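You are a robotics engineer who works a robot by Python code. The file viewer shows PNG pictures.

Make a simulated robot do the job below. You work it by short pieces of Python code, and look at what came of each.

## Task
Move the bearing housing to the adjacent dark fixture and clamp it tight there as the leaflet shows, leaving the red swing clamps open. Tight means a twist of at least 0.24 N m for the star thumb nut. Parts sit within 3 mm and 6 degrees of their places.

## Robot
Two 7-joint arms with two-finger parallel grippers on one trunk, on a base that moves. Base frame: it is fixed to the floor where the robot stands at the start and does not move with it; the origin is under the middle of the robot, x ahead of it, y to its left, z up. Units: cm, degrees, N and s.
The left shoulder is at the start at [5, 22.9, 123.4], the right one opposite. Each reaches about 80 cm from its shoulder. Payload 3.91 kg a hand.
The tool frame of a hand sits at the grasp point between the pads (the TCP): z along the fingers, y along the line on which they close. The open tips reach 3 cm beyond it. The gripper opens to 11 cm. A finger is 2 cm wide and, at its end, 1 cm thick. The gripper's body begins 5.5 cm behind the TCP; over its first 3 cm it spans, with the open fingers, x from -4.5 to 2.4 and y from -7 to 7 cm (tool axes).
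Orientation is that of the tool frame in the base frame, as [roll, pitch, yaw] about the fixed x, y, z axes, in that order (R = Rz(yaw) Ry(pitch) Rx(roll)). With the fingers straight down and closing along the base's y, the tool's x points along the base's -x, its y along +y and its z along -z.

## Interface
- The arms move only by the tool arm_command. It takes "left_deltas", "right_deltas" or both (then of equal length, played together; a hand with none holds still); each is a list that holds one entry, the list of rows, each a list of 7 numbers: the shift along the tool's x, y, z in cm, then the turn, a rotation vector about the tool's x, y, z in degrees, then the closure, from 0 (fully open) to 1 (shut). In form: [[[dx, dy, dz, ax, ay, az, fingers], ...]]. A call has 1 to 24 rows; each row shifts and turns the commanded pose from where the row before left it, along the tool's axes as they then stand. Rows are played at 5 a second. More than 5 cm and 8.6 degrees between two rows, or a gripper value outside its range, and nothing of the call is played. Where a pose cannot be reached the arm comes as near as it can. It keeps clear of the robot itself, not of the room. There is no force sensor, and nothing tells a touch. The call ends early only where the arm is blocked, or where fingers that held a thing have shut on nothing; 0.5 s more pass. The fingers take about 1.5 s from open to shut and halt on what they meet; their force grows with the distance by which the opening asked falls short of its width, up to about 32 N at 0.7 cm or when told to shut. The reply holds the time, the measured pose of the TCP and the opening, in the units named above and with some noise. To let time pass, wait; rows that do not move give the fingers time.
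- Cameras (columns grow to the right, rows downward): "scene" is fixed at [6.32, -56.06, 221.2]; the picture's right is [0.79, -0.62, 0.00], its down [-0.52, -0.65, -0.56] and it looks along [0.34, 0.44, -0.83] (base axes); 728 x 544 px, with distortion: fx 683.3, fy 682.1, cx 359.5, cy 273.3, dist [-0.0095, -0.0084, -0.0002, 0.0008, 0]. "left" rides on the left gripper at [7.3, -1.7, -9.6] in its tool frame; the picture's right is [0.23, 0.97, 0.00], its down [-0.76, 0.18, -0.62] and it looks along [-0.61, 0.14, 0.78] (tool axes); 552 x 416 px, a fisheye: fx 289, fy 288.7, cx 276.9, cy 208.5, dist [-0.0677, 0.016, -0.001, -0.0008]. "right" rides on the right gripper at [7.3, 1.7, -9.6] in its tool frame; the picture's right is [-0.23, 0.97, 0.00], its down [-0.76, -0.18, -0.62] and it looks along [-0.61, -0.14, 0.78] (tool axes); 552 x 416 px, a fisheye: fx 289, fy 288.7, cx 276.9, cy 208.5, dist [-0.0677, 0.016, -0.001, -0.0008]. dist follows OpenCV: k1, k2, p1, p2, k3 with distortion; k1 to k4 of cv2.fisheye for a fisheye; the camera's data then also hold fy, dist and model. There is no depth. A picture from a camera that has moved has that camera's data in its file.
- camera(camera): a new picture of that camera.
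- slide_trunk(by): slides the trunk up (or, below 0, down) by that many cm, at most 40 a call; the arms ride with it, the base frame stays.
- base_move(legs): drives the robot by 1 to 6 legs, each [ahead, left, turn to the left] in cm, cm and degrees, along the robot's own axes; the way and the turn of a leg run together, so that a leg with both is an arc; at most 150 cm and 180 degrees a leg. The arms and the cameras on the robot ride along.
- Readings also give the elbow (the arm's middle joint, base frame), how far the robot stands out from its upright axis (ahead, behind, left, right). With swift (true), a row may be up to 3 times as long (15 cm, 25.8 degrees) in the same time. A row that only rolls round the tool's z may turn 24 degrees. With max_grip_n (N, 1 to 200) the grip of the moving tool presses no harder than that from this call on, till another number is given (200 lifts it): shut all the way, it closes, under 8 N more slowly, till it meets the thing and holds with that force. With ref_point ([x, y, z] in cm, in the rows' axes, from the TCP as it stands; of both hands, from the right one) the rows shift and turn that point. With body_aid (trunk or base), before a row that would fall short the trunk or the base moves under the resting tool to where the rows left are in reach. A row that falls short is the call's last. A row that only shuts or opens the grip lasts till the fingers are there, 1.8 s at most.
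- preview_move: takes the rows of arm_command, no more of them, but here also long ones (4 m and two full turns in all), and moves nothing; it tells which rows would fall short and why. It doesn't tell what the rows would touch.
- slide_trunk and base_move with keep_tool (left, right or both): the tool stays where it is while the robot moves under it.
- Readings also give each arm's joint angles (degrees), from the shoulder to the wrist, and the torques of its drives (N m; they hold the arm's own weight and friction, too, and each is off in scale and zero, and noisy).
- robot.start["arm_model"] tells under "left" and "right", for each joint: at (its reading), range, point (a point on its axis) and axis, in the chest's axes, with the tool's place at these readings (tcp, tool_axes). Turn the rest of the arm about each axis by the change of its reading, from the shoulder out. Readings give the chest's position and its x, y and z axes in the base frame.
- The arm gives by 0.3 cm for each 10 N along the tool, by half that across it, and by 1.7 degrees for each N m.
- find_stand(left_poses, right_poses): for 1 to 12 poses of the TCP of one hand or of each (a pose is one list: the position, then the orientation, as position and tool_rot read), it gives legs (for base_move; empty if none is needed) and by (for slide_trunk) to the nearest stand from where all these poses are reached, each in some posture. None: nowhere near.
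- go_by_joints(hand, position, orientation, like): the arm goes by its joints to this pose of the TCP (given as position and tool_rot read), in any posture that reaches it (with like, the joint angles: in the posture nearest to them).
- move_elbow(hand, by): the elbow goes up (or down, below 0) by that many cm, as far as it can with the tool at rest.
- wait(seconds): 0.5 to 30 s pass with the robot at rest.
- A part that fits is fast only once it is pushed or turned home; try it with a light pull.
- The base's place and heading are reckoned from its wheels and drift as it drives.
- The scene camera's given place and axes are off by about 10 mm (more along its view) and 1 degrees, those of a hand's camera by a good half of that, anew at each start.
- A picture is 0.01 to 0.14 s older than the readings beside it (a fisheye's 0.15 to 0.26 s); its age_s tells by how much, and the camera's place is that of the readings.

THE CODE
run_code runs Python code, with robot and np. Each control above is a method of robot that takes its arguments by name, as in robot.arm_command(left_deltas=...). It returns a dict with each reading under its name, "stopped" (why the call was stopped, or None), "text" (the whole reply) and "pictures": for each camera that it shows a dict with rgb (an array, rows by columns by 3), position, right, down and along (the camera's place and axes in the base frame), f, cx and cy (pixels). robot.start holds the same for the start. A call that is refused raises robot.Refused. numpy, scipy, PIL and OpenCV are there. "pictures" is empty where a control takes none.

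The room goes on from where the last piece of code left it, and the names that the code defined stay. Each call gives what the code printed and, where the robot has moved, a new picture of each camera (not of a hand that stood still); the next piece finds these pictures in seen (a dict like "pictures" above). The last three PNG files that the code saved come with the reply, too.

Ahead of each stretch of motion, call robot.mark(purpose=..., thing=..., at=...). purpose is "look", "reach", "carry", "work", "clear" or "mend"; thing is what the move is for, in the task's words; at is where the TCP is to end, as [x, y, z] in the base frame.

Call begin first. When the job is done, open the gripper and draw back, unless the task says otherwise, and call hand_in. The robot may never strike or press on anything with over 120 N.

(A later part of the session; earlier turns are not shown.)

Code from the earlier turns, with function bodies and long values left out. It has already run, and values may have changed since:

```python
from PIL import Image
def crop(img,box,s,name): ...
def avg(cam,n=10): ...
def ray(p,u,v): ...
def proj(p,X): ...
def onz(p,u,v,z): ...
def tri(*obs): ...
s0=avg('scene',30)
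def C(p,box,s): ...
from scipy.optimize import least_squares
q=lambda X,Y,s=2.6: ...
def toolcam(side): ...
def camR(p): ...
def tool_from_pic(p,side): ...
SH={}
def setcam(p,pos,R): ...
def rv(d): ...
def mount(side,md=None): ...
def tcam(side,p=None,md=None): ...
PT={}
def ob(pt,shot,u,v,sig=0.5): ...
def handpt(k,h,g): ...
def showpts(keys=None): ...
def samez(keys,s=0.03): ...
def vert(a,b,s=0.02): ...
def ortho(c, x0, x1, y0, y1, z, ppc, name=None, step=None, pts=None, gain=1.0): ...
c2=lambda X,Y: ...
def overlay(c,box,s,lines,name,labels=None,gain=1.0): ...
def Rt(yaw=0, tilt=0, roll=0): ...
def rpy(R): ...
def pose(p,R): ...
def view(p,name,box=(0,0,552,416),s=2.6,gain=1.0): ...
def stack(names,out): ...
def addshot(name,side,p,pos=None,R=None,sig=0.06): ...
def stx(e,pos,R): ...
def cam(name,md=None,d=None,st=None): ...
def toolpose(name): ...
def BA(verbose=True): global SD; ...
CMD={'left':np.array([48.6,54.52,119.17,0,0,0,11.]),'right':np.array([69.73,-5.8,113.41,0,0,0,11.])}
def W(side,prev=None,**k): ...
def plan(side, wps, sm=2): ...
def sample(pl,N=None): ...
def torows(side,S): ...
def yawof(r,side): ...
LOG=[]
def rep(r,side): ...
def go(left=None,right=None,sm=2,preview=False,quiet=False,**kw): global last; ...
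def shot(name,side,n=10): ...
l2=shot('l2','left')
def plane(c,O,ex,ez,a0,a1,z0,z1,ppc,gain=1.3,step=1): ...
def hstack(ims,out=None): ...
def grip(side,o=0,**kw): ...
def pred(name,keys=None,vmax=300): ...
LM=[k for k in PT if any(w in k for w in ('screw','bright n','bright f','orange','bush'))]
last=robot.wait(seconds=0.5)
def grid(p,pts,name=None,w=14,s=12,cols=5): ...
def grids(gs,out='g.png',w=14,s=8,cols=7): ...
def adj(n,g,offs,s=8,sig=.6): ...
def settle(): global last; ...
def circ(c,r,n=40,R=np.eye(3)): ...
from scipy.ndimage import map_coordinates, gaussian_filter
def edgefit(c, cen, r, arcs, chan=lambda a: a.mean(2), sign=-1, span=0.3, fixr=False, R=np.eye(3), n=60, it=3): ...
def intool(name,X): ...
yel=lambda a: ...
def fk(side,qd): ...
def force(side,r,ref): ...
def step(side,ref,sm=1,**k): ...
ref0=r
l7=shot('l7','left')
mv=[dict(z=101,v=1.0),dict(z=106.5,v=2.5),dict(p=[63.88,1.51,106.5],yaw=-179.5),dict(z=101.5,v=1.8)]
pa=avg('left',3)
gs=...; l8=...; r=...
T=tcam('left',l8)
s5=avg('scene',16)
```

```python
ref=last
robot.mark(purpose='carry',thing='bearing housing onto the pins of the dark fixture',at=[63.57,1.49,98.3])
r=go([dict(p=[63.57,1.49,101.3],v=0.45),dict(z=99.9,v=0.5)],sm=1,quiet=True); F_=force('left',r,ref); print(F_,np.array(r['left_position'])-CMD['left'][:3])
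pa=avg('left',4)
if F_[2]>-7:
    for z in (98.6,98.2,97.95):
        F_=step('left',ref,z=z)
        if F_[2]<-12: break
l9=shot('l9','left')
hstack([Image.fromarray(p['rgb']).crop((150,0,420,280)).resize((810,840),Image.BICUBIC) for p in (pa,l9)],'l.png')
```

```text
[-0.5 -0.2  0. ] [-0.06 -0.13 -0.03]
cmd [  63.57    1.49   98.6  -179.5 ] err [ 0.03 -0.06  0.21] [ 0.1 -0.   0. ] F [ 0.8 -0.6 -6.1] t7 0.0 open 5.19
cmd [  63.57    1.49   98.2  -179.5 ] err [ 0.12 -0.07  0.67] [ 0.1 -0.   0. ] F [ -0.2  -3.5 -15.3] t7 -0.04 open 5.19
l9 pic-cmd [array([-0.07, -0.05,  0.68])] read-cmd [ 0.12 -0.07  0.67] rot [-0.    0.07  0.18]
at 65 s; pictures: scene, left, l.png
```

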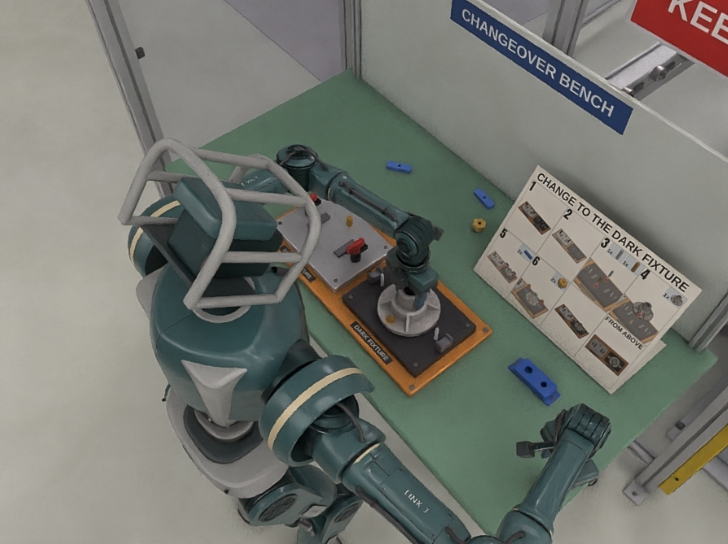

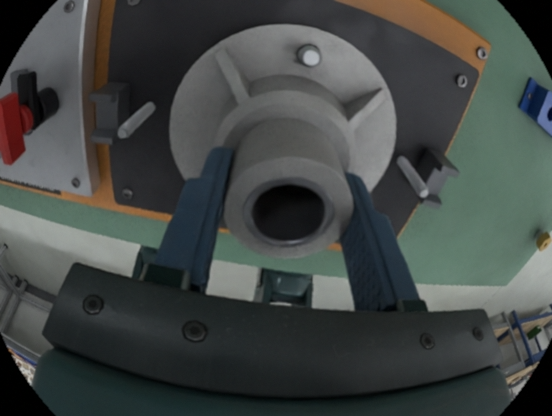

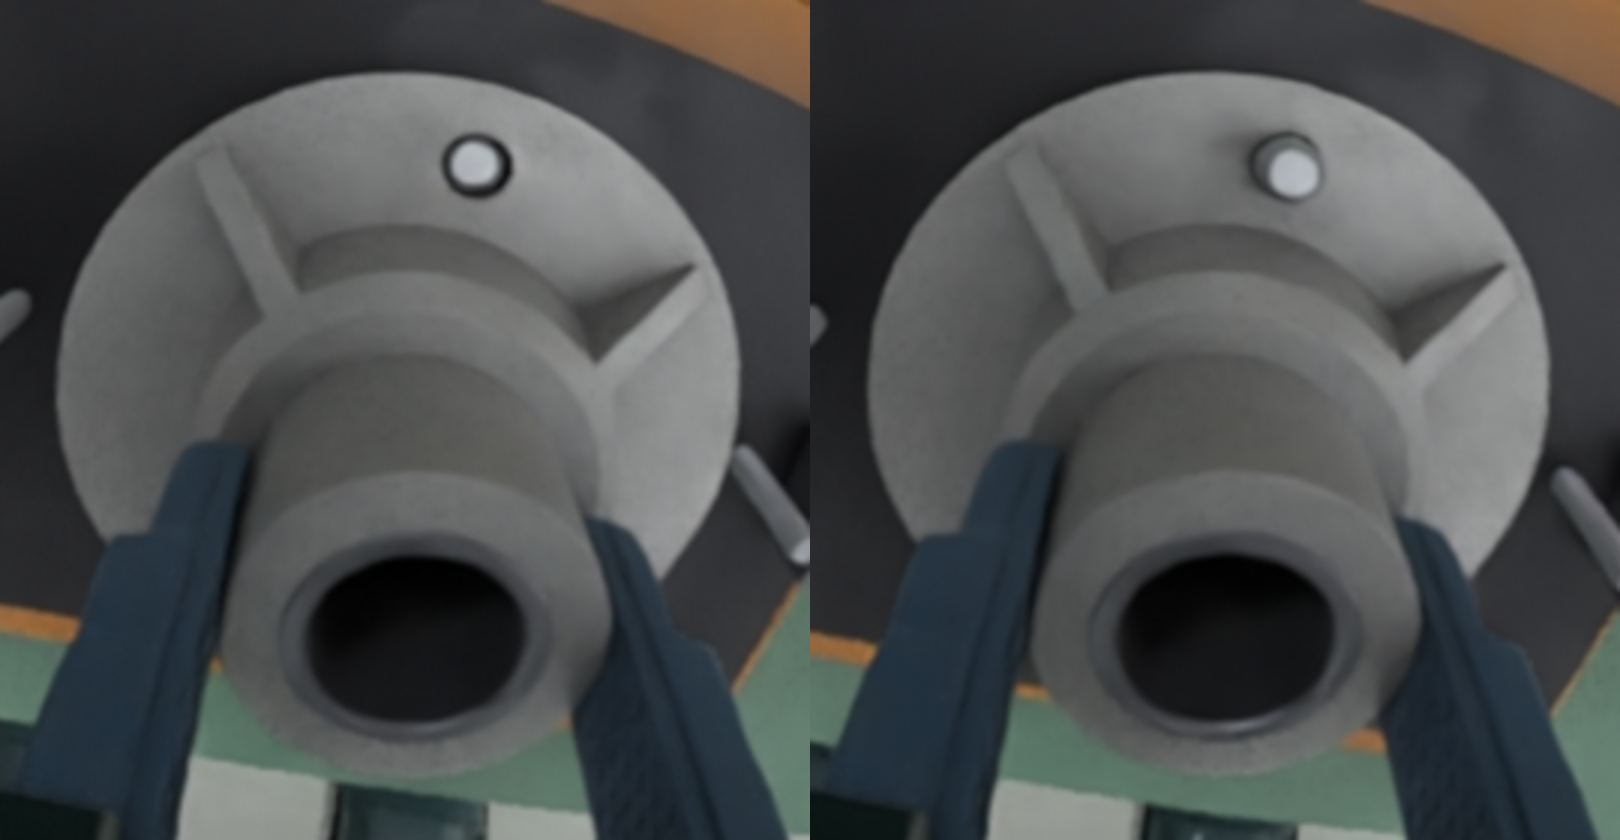

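```python
A=lambda n:(lambda X,Y:(cam(n),)+q(X,Y))
a5,a8,a6,a7,al8,al4,ar1=A('r5'),A('r8'),A('l6'),A('l7'),A('l8'),A('l4'),A('r1')
print('pad L far inner',tri(a5(930,572),a8(887,238),a6(129,287)))
print('pad L far outer',tri(a5(989,563),a8(965,229),a6(162,287)))
print('pad R near outer',tri(a5(538,487),a8(377,142),ar1(704,31)))
print('cheek L far, outer-far corner',tri(al4(737,103),a7(143,368),al8(287,226)))
print('cheek L near, outer-near corner',tri(al4(922,150),a7(134,250),al8(288,333)))
print('heel L top outer-near',tri(al4(880,131),a7(153,265)), 'outer-far',tri(al4(772,106),a7(156,335)))
gs={'l9':pred('l9',LM+['stud R top','stud L top'],270)}; grids(gs)
hstack([ortho(cam(n),60.5,67,9,15,92.1,70,None,0.5,gain=1.7) for n in ('l4','l7','l9','r8')],'l.png')
```

```text
pad L far inner (array([66.72,  5.95, 90.55]), [0.02, 0.05, 0.07])
pad L far outer (array([66.74,  7.9 , 90.53]), [0.05, 0.05, 0.03])
pad R near outer (array([60.98, -4.79, 90.51]), [0.06, 0.1, 0.04])
cheek L far, outer-far corner (array([65.34, 14.05, 92.7 ]), [0.04, 0.04, 0.07])
cheek L near, outer-near corner (array([62.02, 14.01, 92.62]), [0.08, 0.08, 0.02])
heel L top outer-near (array([62.71, 13.99, 91.84]), [0.11, 0.11]) outer-far (array([64.73, 14.05, 91.97]), [0.04, 0.04])
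at 65 s; pictures: g.png, l.png
```

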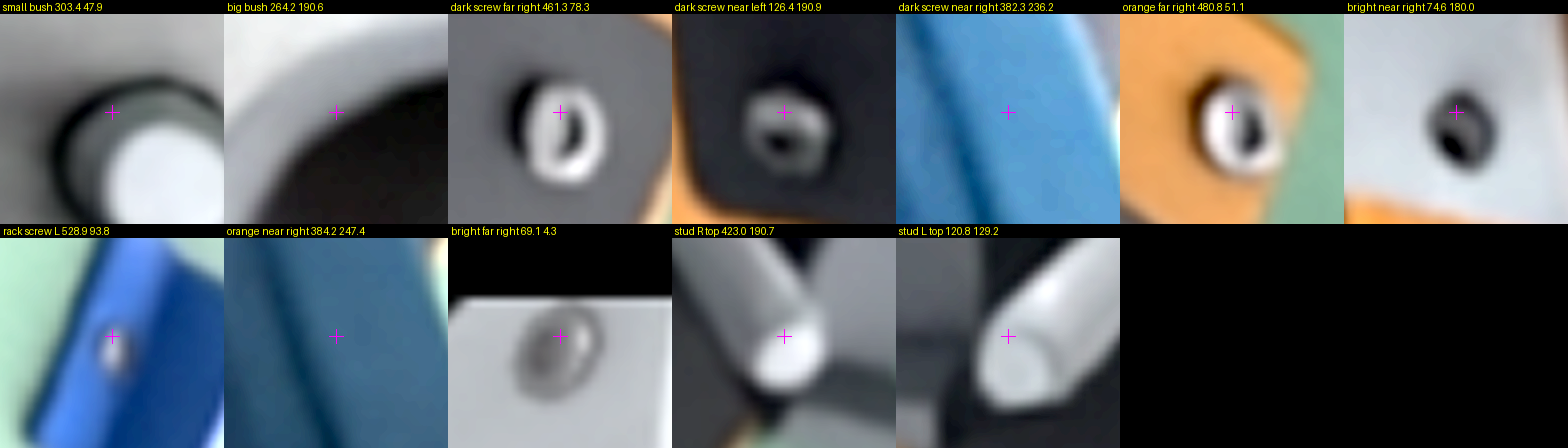

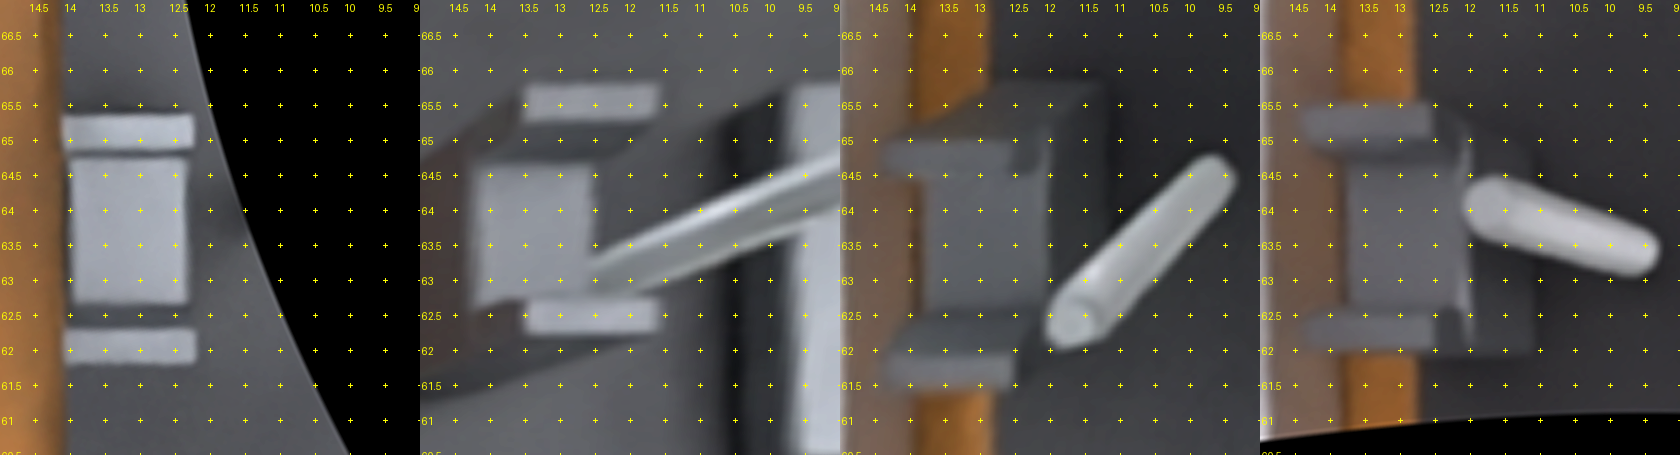

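```python
adj('l9',gs['l9'],{'dark screw far right':(5,22),'dark screw near left':(3,21),'orange far right':(8,17),'bright near right':(6,19),'rack screw L':(2,13),'bright far right':(-1,16),'stud R top':(4,22),'stud L top':(7,36)},sig=.5)
robot.mark(purpose='clear',thing='bearing housing',at=[63.57,1.49,106])
r=go([dict(z=98.75,n=1),dict(o=7.5,n=3)],sm=0); settle()
l10=shot('l10','left')
for nme,im,dz in (('l9',l9,0.3),('l10',l10,0.2),('l10',l10,0.4),('l10',l10,0.6)):
    T=tcam('left',im)
    print(nme,dz,'ring',edgefit(T,[0,0,-0.25+dz],1.8,[(0,360)],sign=1,span=.15),'flange',edgefit(T,[0,0,6.45+dz],7,[(-110,110)],sign=-1,span=.3))
gs={'l10':pred('l10',['dark screw far right','dark screw near left','orange far right','bright near right','rack screw L','bright far right','stud R top','stud L top'],270)}; grids(gs,cols=8,s=7)
```

```text
left cmd [  63.57    1.49   98.75 -179.5     0.      0.      7.5 ] err [ 0.07 -0.1   0.14] [ 0.2 -0.1  0. ] open 7.46 
   q [77.8, 12.4, -85.6, 93.5, 78.1, -92.4, -98.9] tq [12.78, -0.25, 6.01, 1.27, -0.1, 0.0, 0.06] stop None
l10 pic-cmd [array([ 0.  , -0.06,  0.12])] read-cmd [0.01 0.02 0.02] rot [-0.03 -0.12  0.25]
l9 0.3 ring (array([ 0.105, -0.002,  0.05 ]), 1.786, 0.012) flange (array([ 0.15, -0.01,  6.75]), 6.934, 0.007)
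l10 0.2 ring (array([ 0.187, -0.023, -0.05 ]), 1.77, 0.01) flange (array([ 0.2  , -0.032,  6.65 ]), 6.883, 0.008)
l10 0.4 ring (array([0.027, 0.026, 0.15 ]), 1.811, 0.011) flange (array([ 0.111, -0.005,  6.85 ]), 6.974, 0.008)
l10 0.6 ring (array([-0.133,  0.074,  0.35 ]), 1.853, 0.011) flange (array([0.021, 0.022, 7.05 ]), 7.064, 0.008)
at 66 s; pictures: scene, left, g.png
```

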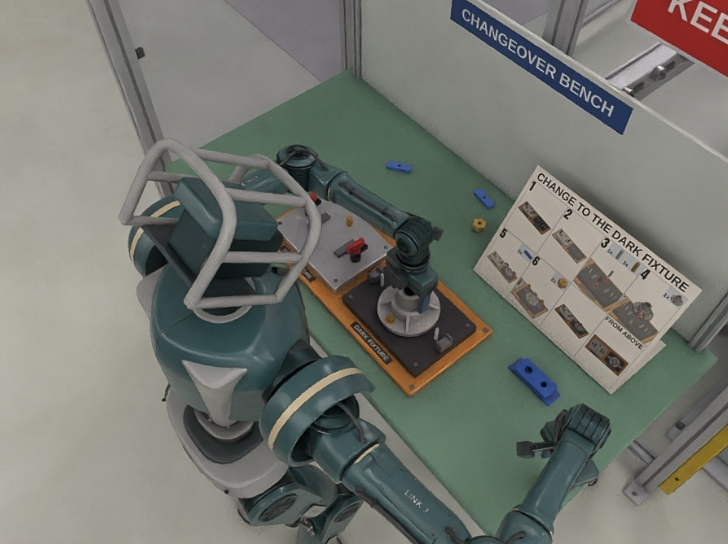

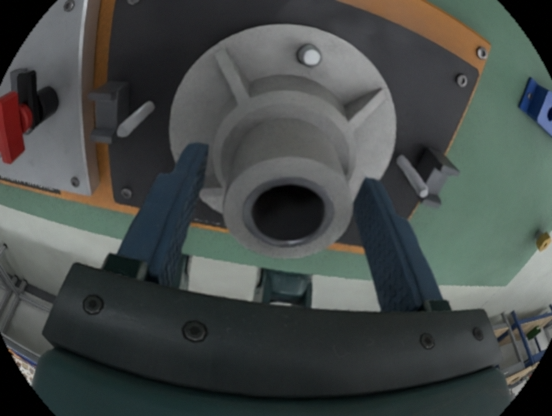

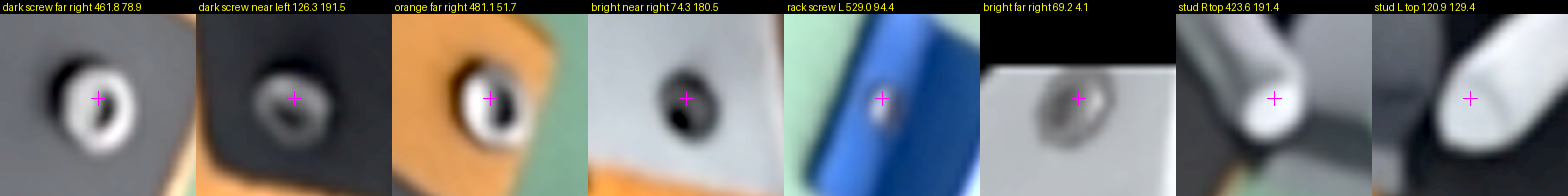

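```python
adj('l10',gs['l10'],{'dark screw far right':(1,12),'dark screw near left':(-1,12),'orange far right':(3,8),'bright near right':(3,8),'rack screw L':(-1,5),'bright far right':(-3,10),'stud R top':(-1,14),'stud L top':(1,21)},s=7,sig=.5)
BA(); showpts(['big bush','small bush','stud R top','stud L top','housing top','bright near right','dark screw near left'])
for n in ('l7','l9','l10'): print(n,toolpose(n)[0].round(2))
for z in (98.3,98.5,98.7,98.9):
    print(z,'bright',edgefit(cam('l7'),[63.66,29.5,z],2.6,[(-50,40),(140,230)],sign=1,span=.15) if 0 else '',edgefit(cam('l7'),[63.66,29.5,z],1.82,[(0,360)],sign=1,span=.08),'dark',edgefit(cam('l10'),[63.81,1.52,z],1.82,[(0,360)],sign=1,span=.12))
s6=avg('scene',20); addshot('s6','scene',s6)
hstack([Image.fromarray(np.clip(p['rgb']*1.5,0,255).astype(np.uint8)).crop(b).resize((810,810),Image.BICUBIC) for p,b in ((s0,(287,185,377,275)),(s6,(363,268,453,358)))],'s.png')
hstack([ortho(cam('l7'),56,71,22,37,91.7,50,None,1,gain=1.3),ortho(cam('l10'),56,71,-6,9,92.0,50,None,1,gain=1.3)],'l.png')
print('bright pad corner',tri((cam('l8'),)+q(81,171),(cam('l9'),11.5,72.5)),onz(cam('l8'),*q(81,171),90.53),onz(cam('l8'),*q(81,171),90.2))
```

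```text
right hand rms 0.61
left hand rms 0.65
scene [-0.28 -0.12 -0.06  0.84 -0.48  0.66] [0.51 0.47 0.28 0.17 0.18 0.12]
right [-0.14 -0.28 -0.65 -0.69 -0.29 -0.  ] [0.02 0.07 0.09 0.11 0.09 0.06]
left [-0.45 -0.49  0.89  0.07  0.24  0.22] [0.03 0.07 0.09 0.09 0.06 0.06]
[ 0.96  2.98  2.36 -6.39  2.49  4.53] {0: array([0.43, 0.19, 0.07]), 1: array([0., 0., 0.])}
big bush [58.38  1.5  89.9 ] [0.04 0.04 0.12]
small bush [69.15  1.54 89.91] [0.04 0.04 0.12]
stud R top [63.8  -7.52 94.23] [0.04 0.06 0.12]
stud L top [63.68 10.62 94.27] [0.03 0.04 0.12]
housing top [63.61 29.4  98.58] [0.04 0.04 0.11]
bright near right [56.02 18.32 90.05] [0.03 0.04 0.11]
dark screw near left [56.04 12.61 90.15] [0.03 0.03 0.11]
l7 [63.66 29.49 98.17]
l9 [63.68  1.49 98.81]
l10 [63.61  1.47 98.79]
98.3 bright  (array([63.77 , 29.548, 98.3  ]), 1.779, 0.024) dark (array([63.704,  1.533, 98.3  ]), 1.776, 0.044)
98.5 bright  (array([63.632, 29.477, 98.5  ]), 1.715, 0.028) dark (array([63.762,  1.534, 98.5  ]), 1.654, 0.02)
98.7 bright  (array([63.59 , 29.507, 98.7  ]), 1.814, 0.014) dark (array([63.69 ,  1.467, 98.7  ]), 1.805, 0.01)
98.9 bright  (array([63.775, 29.554, 98.9  ]), 1.785, 0.025) dark (array([63.849,  1.518, 98.9  ]), 1.763, 0.01)
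bright pad corner (array([66.31, 26.2 , 89.62]), [0.05, 0.05]) [66.57016235 25.19969517 90.53      ] [66.4951372  25.56267923 90.2       ]
at 66 s; pictures: s.png, l.png
```

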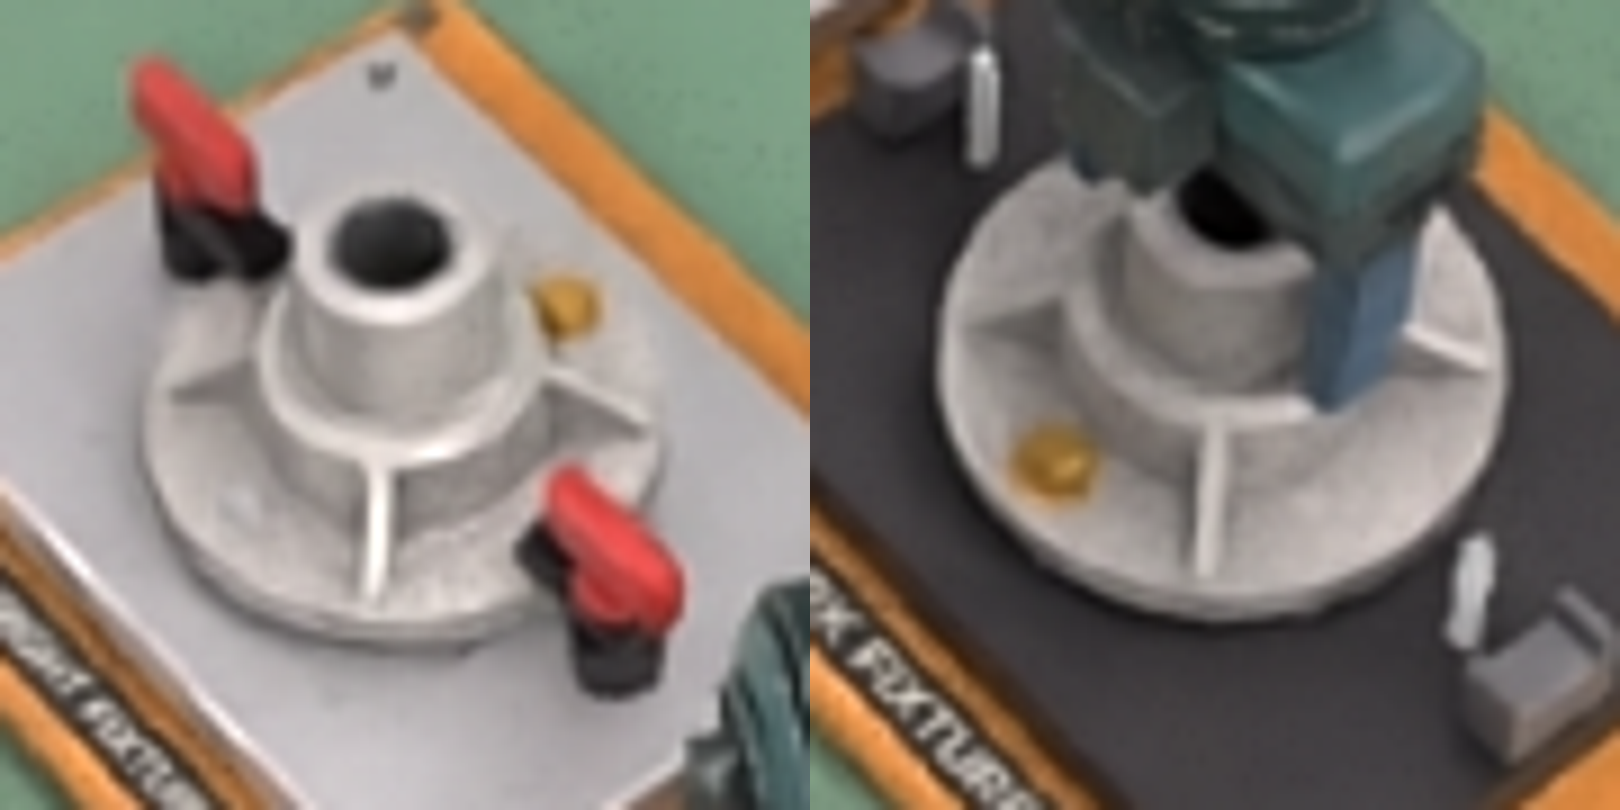

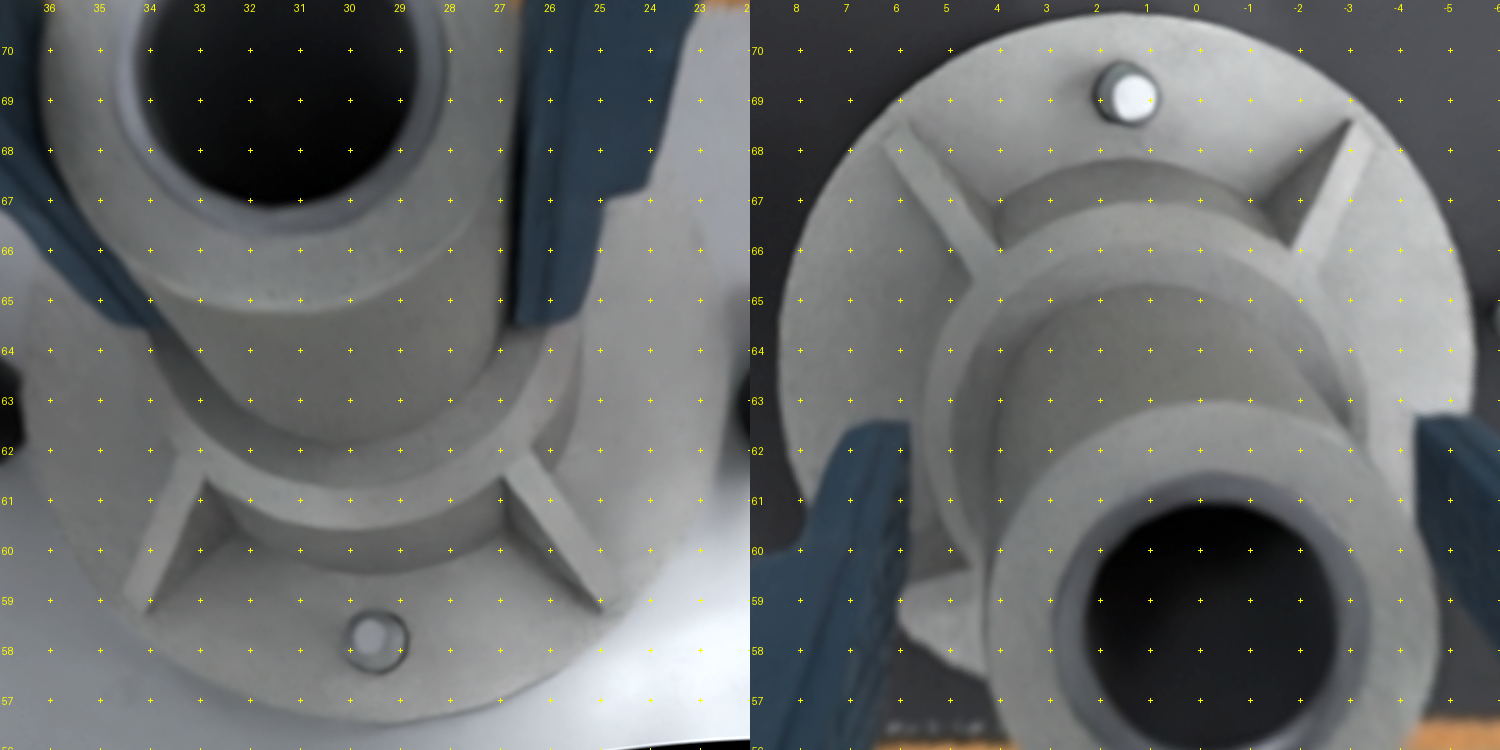

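```python
for n in SH:
    if SH[n]['side']!='scene': SH[n]['sig']=max(SH[n]['sig'],0.14); SH[n]['asig']=max(SH[n].get('asig',0),0.1)
BA(); showpts(['big bush','small bush','stud R top','stud L top','strap1','strap2','nutL','nutR'])
for ps in ([[108,16,110]],[[112,16,110]],[[120,16,110]],[[102.8,16.5,89.1]],[[102.8,16.5,89.1],[92.9,38.8,89.1],[95,10.4,89.5],[63.8,10.6,95.3],[63.9,-7.6,95.3]]):
    r=robot.find_stand(left_poses=[pose(p,Rt(-90)) for p in ps]); print(ps,r['text'].replace('\n',' '))
S0c=cam('s0'); S1c=setcam(S0c,S0c['position']-[21.2,2.8,0],camR(S0c))
print('knob',tri((S0c,413/4,220+1170/4),(S1c,130+397/5,300+593/5)))
for z in (70,80,90):
    print(z,[ (onz(S0c,130+X/5,300+Y/5,z)[:2]-[21.6,3]).round(1).tolist() for X,Y in ((180,510),(350,850),(550,990),(700,930),(790,840),(470,815),(650,710))])
im=overlay(cam('s6'),(130,300,400,544),5,[circ([21.6,3,z],20,60) for z in (80,86)],'s.png',gain=1.5)
view(l2,'l.png',(0,90,140,380),4,2)
```

```text
right hand rms 0.46
left hand rms 0.42
scene [-0.19 -0.11 -0.02  0.84 -0.49  0.63] [0.52 0.49 0.35 0.17 0.19 0.14]
right [-0.15 -0.28 -0.57 -0.67 -0.26 -0.03] [0.03 0.07 0.09 0.12 0.1  0.08]
left [-0.44 -0.48  0.96  0.07  0.26  0.2 ] [0.03 0.07 0.09 0.1  0.08 0.07]
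[ 0.95  2.98  2.37 -6.37  2.46  4.48] {0: array([0.39, 0.19, 0.08]), 1: array([0., 0., 0.])}
big bush [58.41  1.47 89.85] [0.06 0.06 0.13]
small bush [69.18  1.54 89.85] [0.06 0.05 0.13]
stud R top [63.84 -7.53 94.16] [0.06 0.08 0.13]
stud L top [63.71 10.62 94.19] [0.05 0.05 0.13]
strap1 [92.87 38.77 87.09] [0.13 0.1  0.16]
strap2 [102.7   16.48  87.1 ] [0.18 0.13 0.16]
nutL [94.95 10.51 88.34] [0.17 0.17 0.16]
nutR [ 59.12 -44.53  88.34] [0.11 0.15 0.16]
[[108, 16, 110]] legs: None by: None
[[112, 16, 110]] legs: None by: None
[[120, 16, 110]] legs: None by: None
[[102.8, 16.5, 89.1]] legs: [[7.5, 15.0, 0.0], [0.0, 0.0, -90.0]] by: -30.0
[[102.8, 16.5, 89.1], [92.9, 38.8, 89.1], [95, 10.4, 89.5], [63.8, 10.6, 95.3], [63.9, -7.6, 95.3]] legs: [[7.5, 15.0, 0.0], [0.0, 0.0, -90.0]] by: -30.0
knob (array([ -7.4 ,  -6.82, 113.24]), [0.09, 0.09])
70 [[-10.9, 24.0], [-13.1, 4.6], [-9.5, -6.4], [-2.8, -8.3], [2.7, -7.5], [-8.0, 2.6], [1.2, 1.6]]
80 [[-11.2, 18.5], [-13.2, 0.4], [-9.8, -9.8], [-3.6, -11.6], [1.5, -10.8], [-8.5, -1.5], [0.1, -2.4]]
90 [[-11.4, 13.1], [-13.3, -3.8], [-10.2, -13.3], [-4.4, -15.0], [0.4, -14.2], [-8.9, -5.5], [-1.0, -6.4]]
at 66 s; pictures: scene, s.png, l.png
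```

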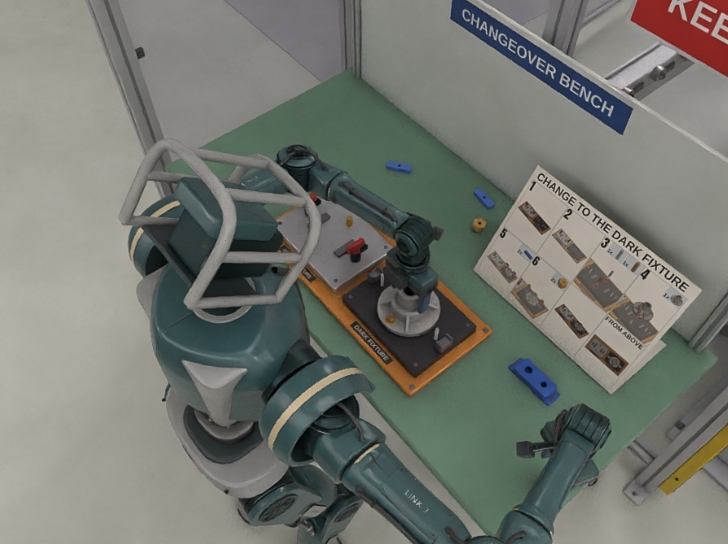

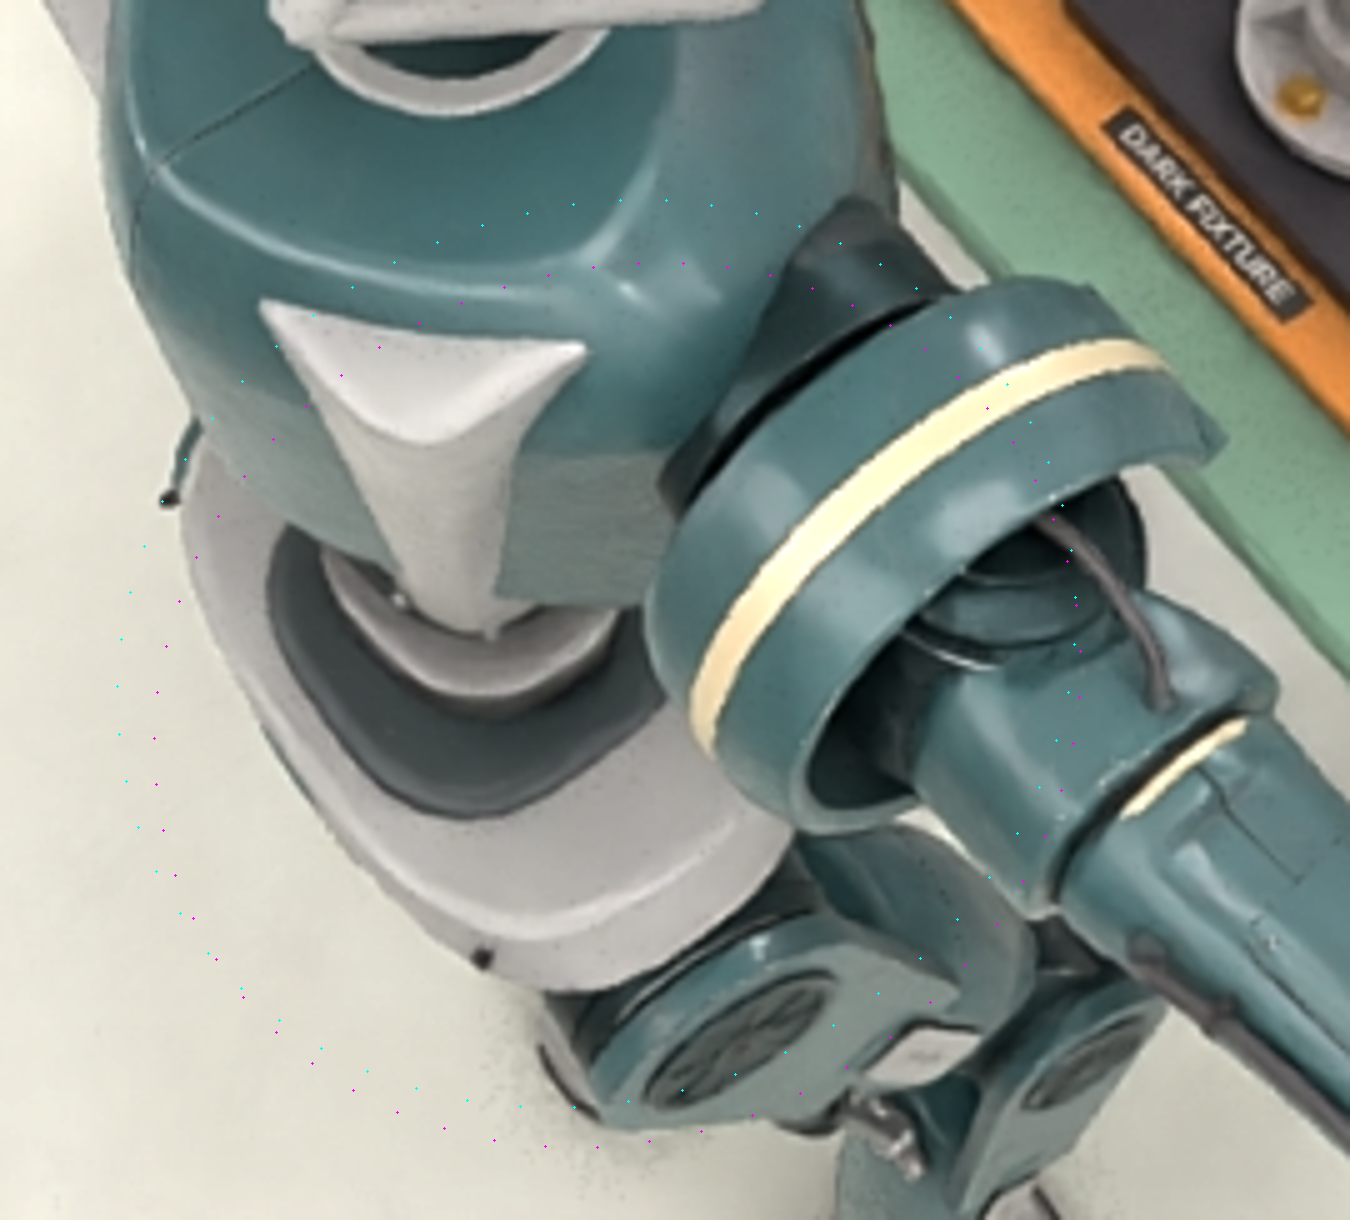

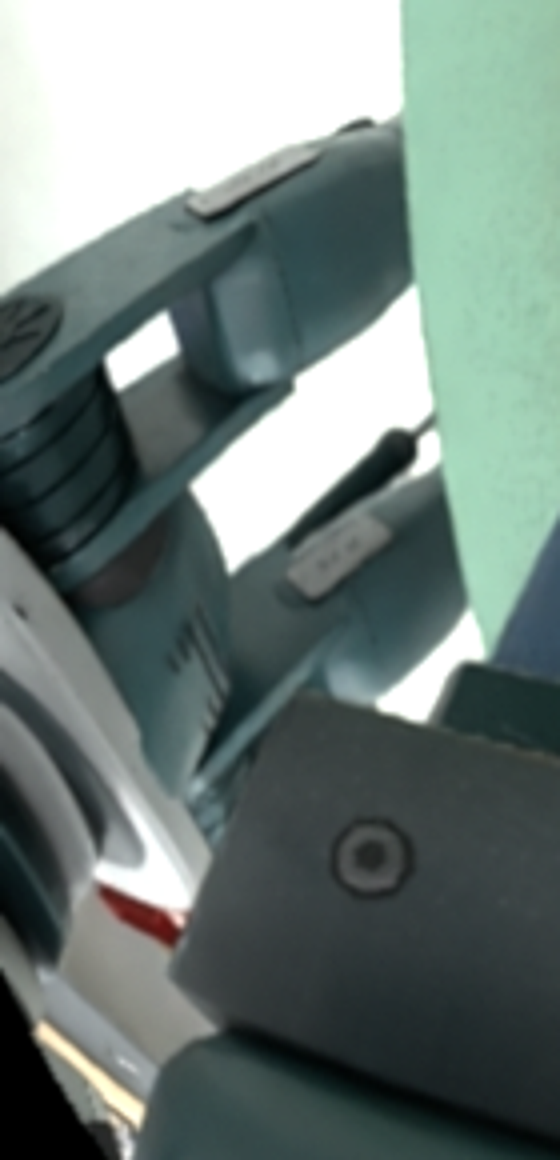

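```python
c=cam('r10'); nz=PT['nutR'][2]
e=edgefit(c,PT['nutR'],0.42,[(0,360)],sign=1,span=.35); print(e,toolpose('r10')[0])
def star(c,cen,R=np.eye(3),arc=(0,360)):
    img=c['rgb'].astype(float)[...,0]; out=[]
    for a in np.radians(np.arange(arc[0],arc[1],3)):
        rr=np.linspace(1.1,2.3,121); uv=proj(c,cen+np.outer(rr,R@[np.cos(a),np.sin(a),0]))
        g_=-np.gradient(gaussian_filter(map_coordinates(img,[uv[:,1],uv[:,0]],order=3),2)); out.append((a,rr[np.argmax(g_)]))
    a,rr=np.array(out).T; A_=np.stack([a*0+1,np.cos(a),np.sin(a),np.cos(6*a),np.sin(6*a)],1)
    x=least_squares(lambda x:A_@x-rr,[1.7,0,0,0,0],loss='soft_l1',f_scale=.03).x
    return dict(r=round(x[0],3),off=x[1:3].round(3),amp=round(np.hypot(*x[3:]),3),lobe=round(np.degrees(np.arctan2(x[4],x[3]))/6,1))
print(star(c,e[0]))
a=ortho(c,56,62,-47.7,-41.7,nz,90,None,1,gain=1.3)
def side_view(n,X,z0,z1,w=3,ppc=90):
    c=cam(n); d=np.array(X[:2])-c['position'][:2]; d/=np.linalg.norm(d); print(n,'cot elev',round(np.linalg.norm(np.array(X[:2])-c['position'][:2])/(c['position'][2]-X[2]),2))
    return plane(c,[X[0],X[1],0],[d[1],-d[0],0],[0,0,1],-w,w,z0,z1,ppc)
hstack([a,side_view('r0',PT['nutR'],84,90.5),side_view('l10',PT['nutR'],84,90.5)],'g.png')
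print('table z',tri((cam('r0'),)+q(155,362),(cam('r10'),142.5,20.5),(cam('l8'),)+q(1303,718)))
for n,uv in (('s0',q(940,335,2)),('s0',q(800,222,2)),('r1',q(1350,570)),('r0',q(1370,677)),('l2',q(1300,655))): print(n,onz(cam(n),*uv,85.9).round(1))
hstack([ortho(cam(n),88,112,5,45,85.9,20,None,2,gain=1.3) for n in ('s6','l2')],'s.png')
for side,uv in (('left',q(193,684)),('left',q(1260,803)),('left',q(110,868)),('left',q(85,1000)),('right',q(1207,628)),('right',q(283,758)),('right',q(1338,970))):
    o,d=ray(tcam(side),*uv); print(side,[(o+d*(x-o[0])/d[0]).round(1) for x in (2.0,2.4)])
```

```text
(array([ 59.173, -44.708,  88.336]), 0.385, 0.008) [ 59.35788125 -44.91268064  99.01201096]
{'r': np.float64(1.565), 'off': array([0.012, 0.008]), 'amp': np.float64(0.122), 'lobe': np.float64(7.4)}
r0 cot elev 1.2
l10 cot elev 2.61
table z (array([ 45.7 , -49.38,  85.5 ]), [0.17, 0.15, 0.16])
s0 [108.   27.   85.9]
s0 [107.8  55.8  85.9]
r1 [108.2  46.4  85.9]
r0 [109.1  58.8  85.9]
l2 [109.2  24.6  85.9]
left [array([ 2. , -5.6, -5.4]), array([ 2.4, -5.3, -5.6])]
left [array([ 2. ,  5.9, -5.3]), array([ 2.4,  5.2, -5.6])]
left [array([ 2. , -5.6, -7.3]), array([ 2.4, -5.3, -7.4])]
left [array([ 2. , -5.4, -8.4]), array([ 2.4, -5.1, -8.4])]
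right [array([ 2. ,  5.6, -5.4]), array([ 2.4,  5.3, -5.7])]
right [array([ 2. , -5.7, -5.3]), array([ 2.4, -5.2, -5.6])]
right [array([ 2. ,  5.5, -9.4]), array([ 2.4,  5.2, -9.4])]
at 66 s; pictures: g.png, s.png
```

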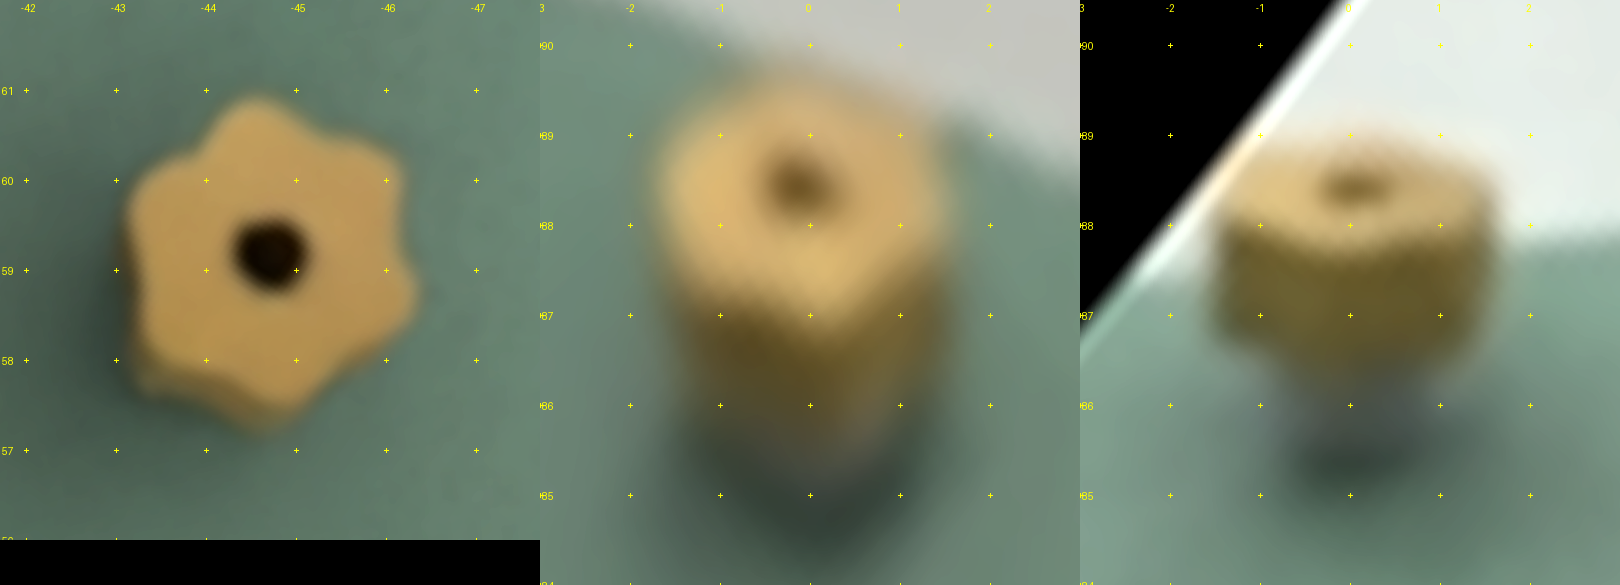

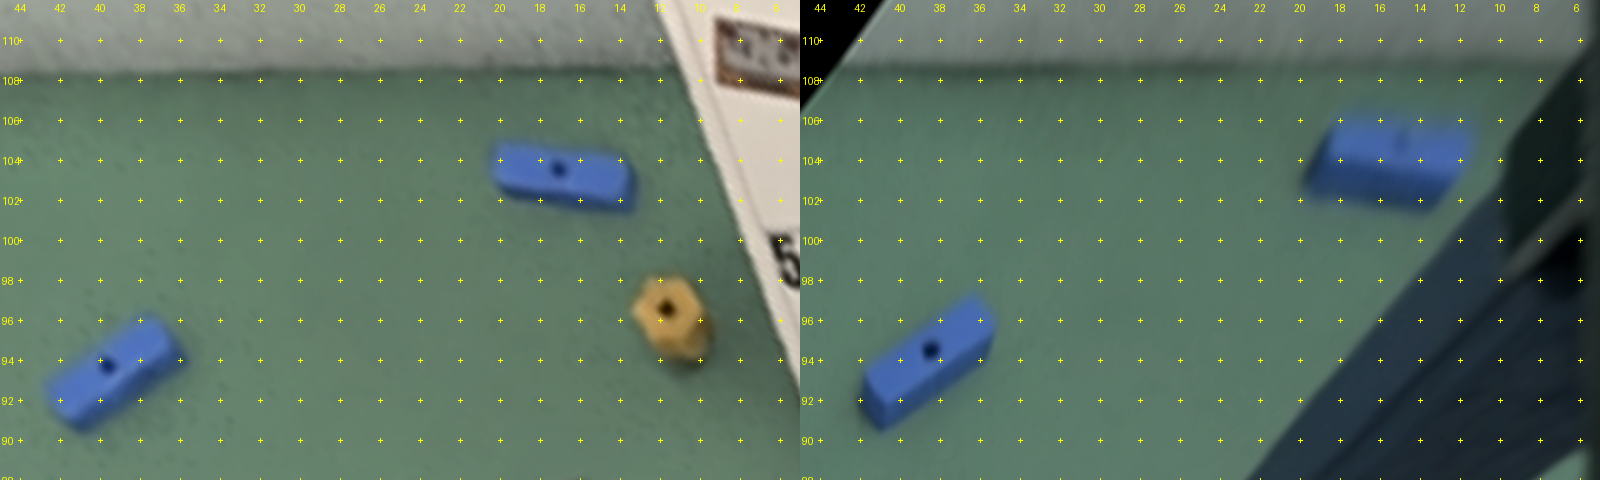

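```python
robot.mark(purpose='reach',thing='star thumb nut (left hand draws back from the housing)',at=[59.07,-44.5,89.75])
mvL=[dict(z=104,v=3),dict(p=[66,8,109],yaw=-140,o=5)]
mvR=[dict(p=[59.07,-44.5,93],yaw=-52.6,o=4.8),dict(z=89.75,v=1.3)]
go(mvL,mvR,preview=True); r=go(mvL,mvR); settle()
r11=shot('r11','right'); l11=shot('l11','left')
T=tcam('right',r11)
for z in (1.2,1.4,1.6):
    e=edgefit(T,[0,0,z],0.39,[(0,360)],sign=1,span=.33); print(e,star(T,e[0],arc=(80,280)))
view(r11,'r.png',(170,100,390,260),5,1.5)
```

```text
9 every row is in reach
left cmd [  66.    8.  109. -140.    0.    0.    5.] err [ 0.04 -0.14  0.1 ] [ 0.3 -0.   0.2] open 5.13 
   q [85.7, 21.8, -76.3, 96.8, 87.3, -102.3, -65.4] tq [13.67, 0.09, 6.22, 0.45, -0.02, -0.07, 0.01] stop None
right cmd [ 59.07 -44.5   89.75 -52.6    0.     0.     4.8 ] err [ 0.08 -0.09 -0.07] [ 0.   0.1 -0. ] open 4.93 
   q [64.1, 82.3, -88.1, 97.2, -96.9, 66.9, -111.1] tq [7.97, 3.09, 8.06, 2.16, 0.12, 0.02, -0.16] stop None
r11 pic-cmd [array([-0.05, -0.08,  0.06])] read-cmd [ 0.09 -0.09 -0.04] rot [-0.13  0.02  0.11]
l11 pic-cmd [array([-0.1 , -0.02,  0.06])] read-cmd [ 0.04 -0.16  0.09] rot [-0.12 -0.06  0.25]
(array([0.213, 0.018, 1.2  ]), 0.469, 0.091) {'r': np.float64(1.958), 'off': array([0.174, 0.012]), 'amp': np.float64(0.19), 'lobe': np.float64(24.0)}
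(array([0.079, 0.019, 1.4  ]), 0.46, 0.086) {'r': np.float64(1.964), 'off': array([ 0.122, -0.031]), 'amp': np.float64(0.191), 'lobe': np.float64(23.1)}
(array([-0.078, -0.086,  1.6  ]), 0.486, 0.133) {'r': np.float64(1.81), 'off': array([ 0.074, -0.108]), 'amp': np.float64(0.178), 'lobe': np.float64(27.0)}
at 69 s; pictures: scene, right, left, r.png
```

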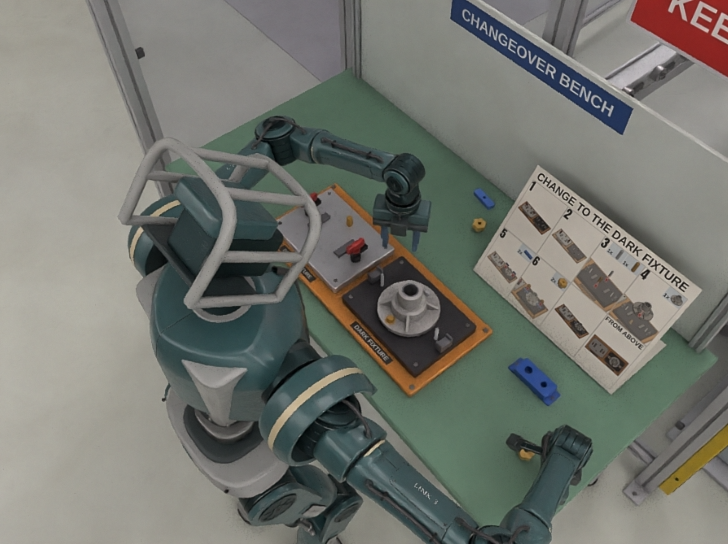

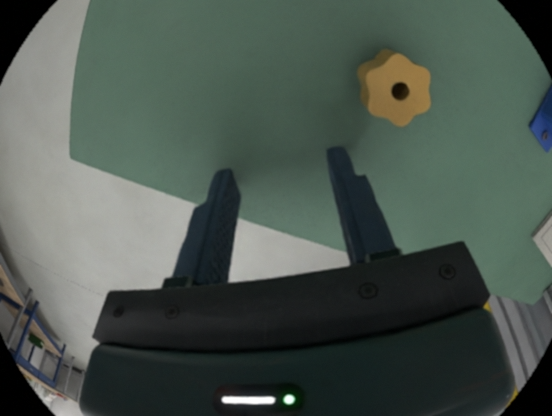

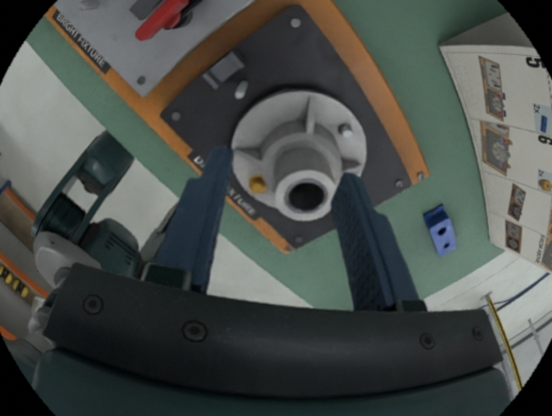

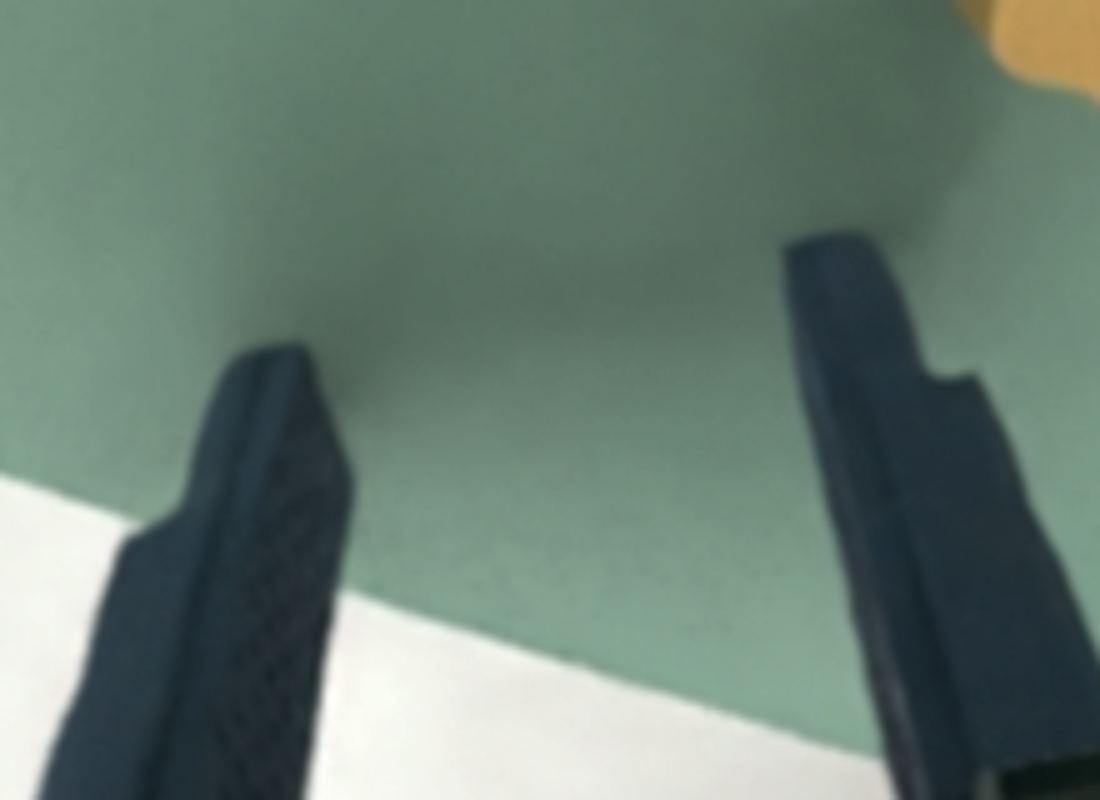

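```python
print(LOG[-1][1]['text'])
c=cam('r11'); X=onz(c,400.5,91,88.34); e=edgefit(c,X,0.39,[(0,360)],sign=1,span=.3); print(e,star(c,e[0]))
print('table corner',onz(c,70.5,157.5,85.5), 'rack screw R',onz(c,544,136,86.2))
sav=CMD['right'].copy(); CMD['right']=np.array([59.2,-44.6,99,-20,0,0,6.]); Sx=sample(plan('right',mvR,2),9); print(Sx.round(2)); print(np.array(torows('right',Sx))); CMD['right']=sav
s7=avg('scene',8)
hstack([Image.fromarray(p['rgb']).crop((470,390,630,544)).resize((800,770),Image.BICUBIC) for p in (s6,s7)],'s.png')
view(r11,'r.png',(320,20,480,160),6,1.3)
```

```text
clock: 68.5
left_position: [66.04, 7.86, 109.1]
left_tool_rot: [179.8, 0.0, 40.3]
left_opening: 5.13
left_joint angles: [85.7, 21.8, -76.3, 96.8, 87.3, -102.3, -65.4]
left_joint torques: [13.67, 0.09, 6.22, 0.45, -0.02, -0.07, 0.01]
left_elbow: [56.17, 35.66, 121.75]
right_position: [59.15, -44.59, 89.68]
right_tool_rot: [-180.0, 0.1, 127.4]
right_opening: 4.93
right_joint angles: [64.1, 82.3, -88.1, 97.2, -96.9, 66.9, -111.1]
right_joint torques: [7.97, 3.09, 8.06, 2.16, 0.12, 0.02, -0.16]
right_elbow: [32.21, -50.13, 120.75]
left joints allow a turn about the tool's z of: [100.0, -240.0]
right joints allow a turn about the tool's z of: [280.0, -60.0]
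trunk travel left (down, up): [-45.4, 4.9]
robot x, y, heading: [21.74, 2.93, 0.0]
stands out: [51.1, 29.5, 38.8, 58.8]
chest position: [21.57, 2.99, 123.39]
chest axes: [[1.0, 0.0005, 0.0], [-0.0005, 1.0, -0.0001], [0.0, 0.0001, 1.0]]
(array([ 61.465, -37.696,  88.34 ]), 0.416, 0.004) {'r': np.float64(1.569), 'off': array([-0.002,  0.002]), 'amp': np.float64(0.139), 'lobe': np.float64(6.1)}
table corner [ 45.42903341 -49.62213903  85.5       ] rack screw R [ 75.24769791 -32.76087261  86.2       ]
[[ 59.19 -44.59  98.65 -21.92   0.     0.     5.93]
 [ 59.17 -44.58  97.66 -27.31   0.     0.     5.73]
 [ 59.14 -44.55  96.24 -35.02   0.     0.     5.45]
 [ 59.11 -44.53  94.81 -42.79   0.     0.     5.16]
 [ 59.08 -44.51  93.41 -49.28   0.     0.     4.92]
 [ 59.07 -44.5   92.11 -52.35   0.     0.     4.81]
 [ 59.07 -44.5   90.89 -52.6    0.     0.     4.8 ]
 [ 59.07 -44.5   90.05 -52.6    0.     0.     4.8 ]
 [ 59.07 -44.5   89.75 -52.6    0.     0.     4.8 ]]
[[ 0.00922  0.00292  0.35383  0.       0.       1.92249  0.46098]
 [ 0.02608  0.0073   0.99073  0.       0.       5.38296  0.47899]
 [ 0.03817  0.00691  1.41924  0.       0.       7.71122  0.5048 ]
 [ 0.03906  0.00174  1.43047  0.       0.       7.77222  0.5308 ]
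 [ 0.03253 -0.00297  1.39541  0.       0.       6.4937   0.55254]
 [ 0.0151  -0.00313  1.3014   0.       0.       3.06566  0.56279]
 [ 0.00122 -0.00032  1.21468  0.       0.       0.25175  0.56364]
 [ 0.       0.       0.84311  0.       0.       0.       0.56364]
 [-0.       0.       0.30111  0.       0.       0.       0.56364]]
at 69 s; pictures: s.png, r.png
```

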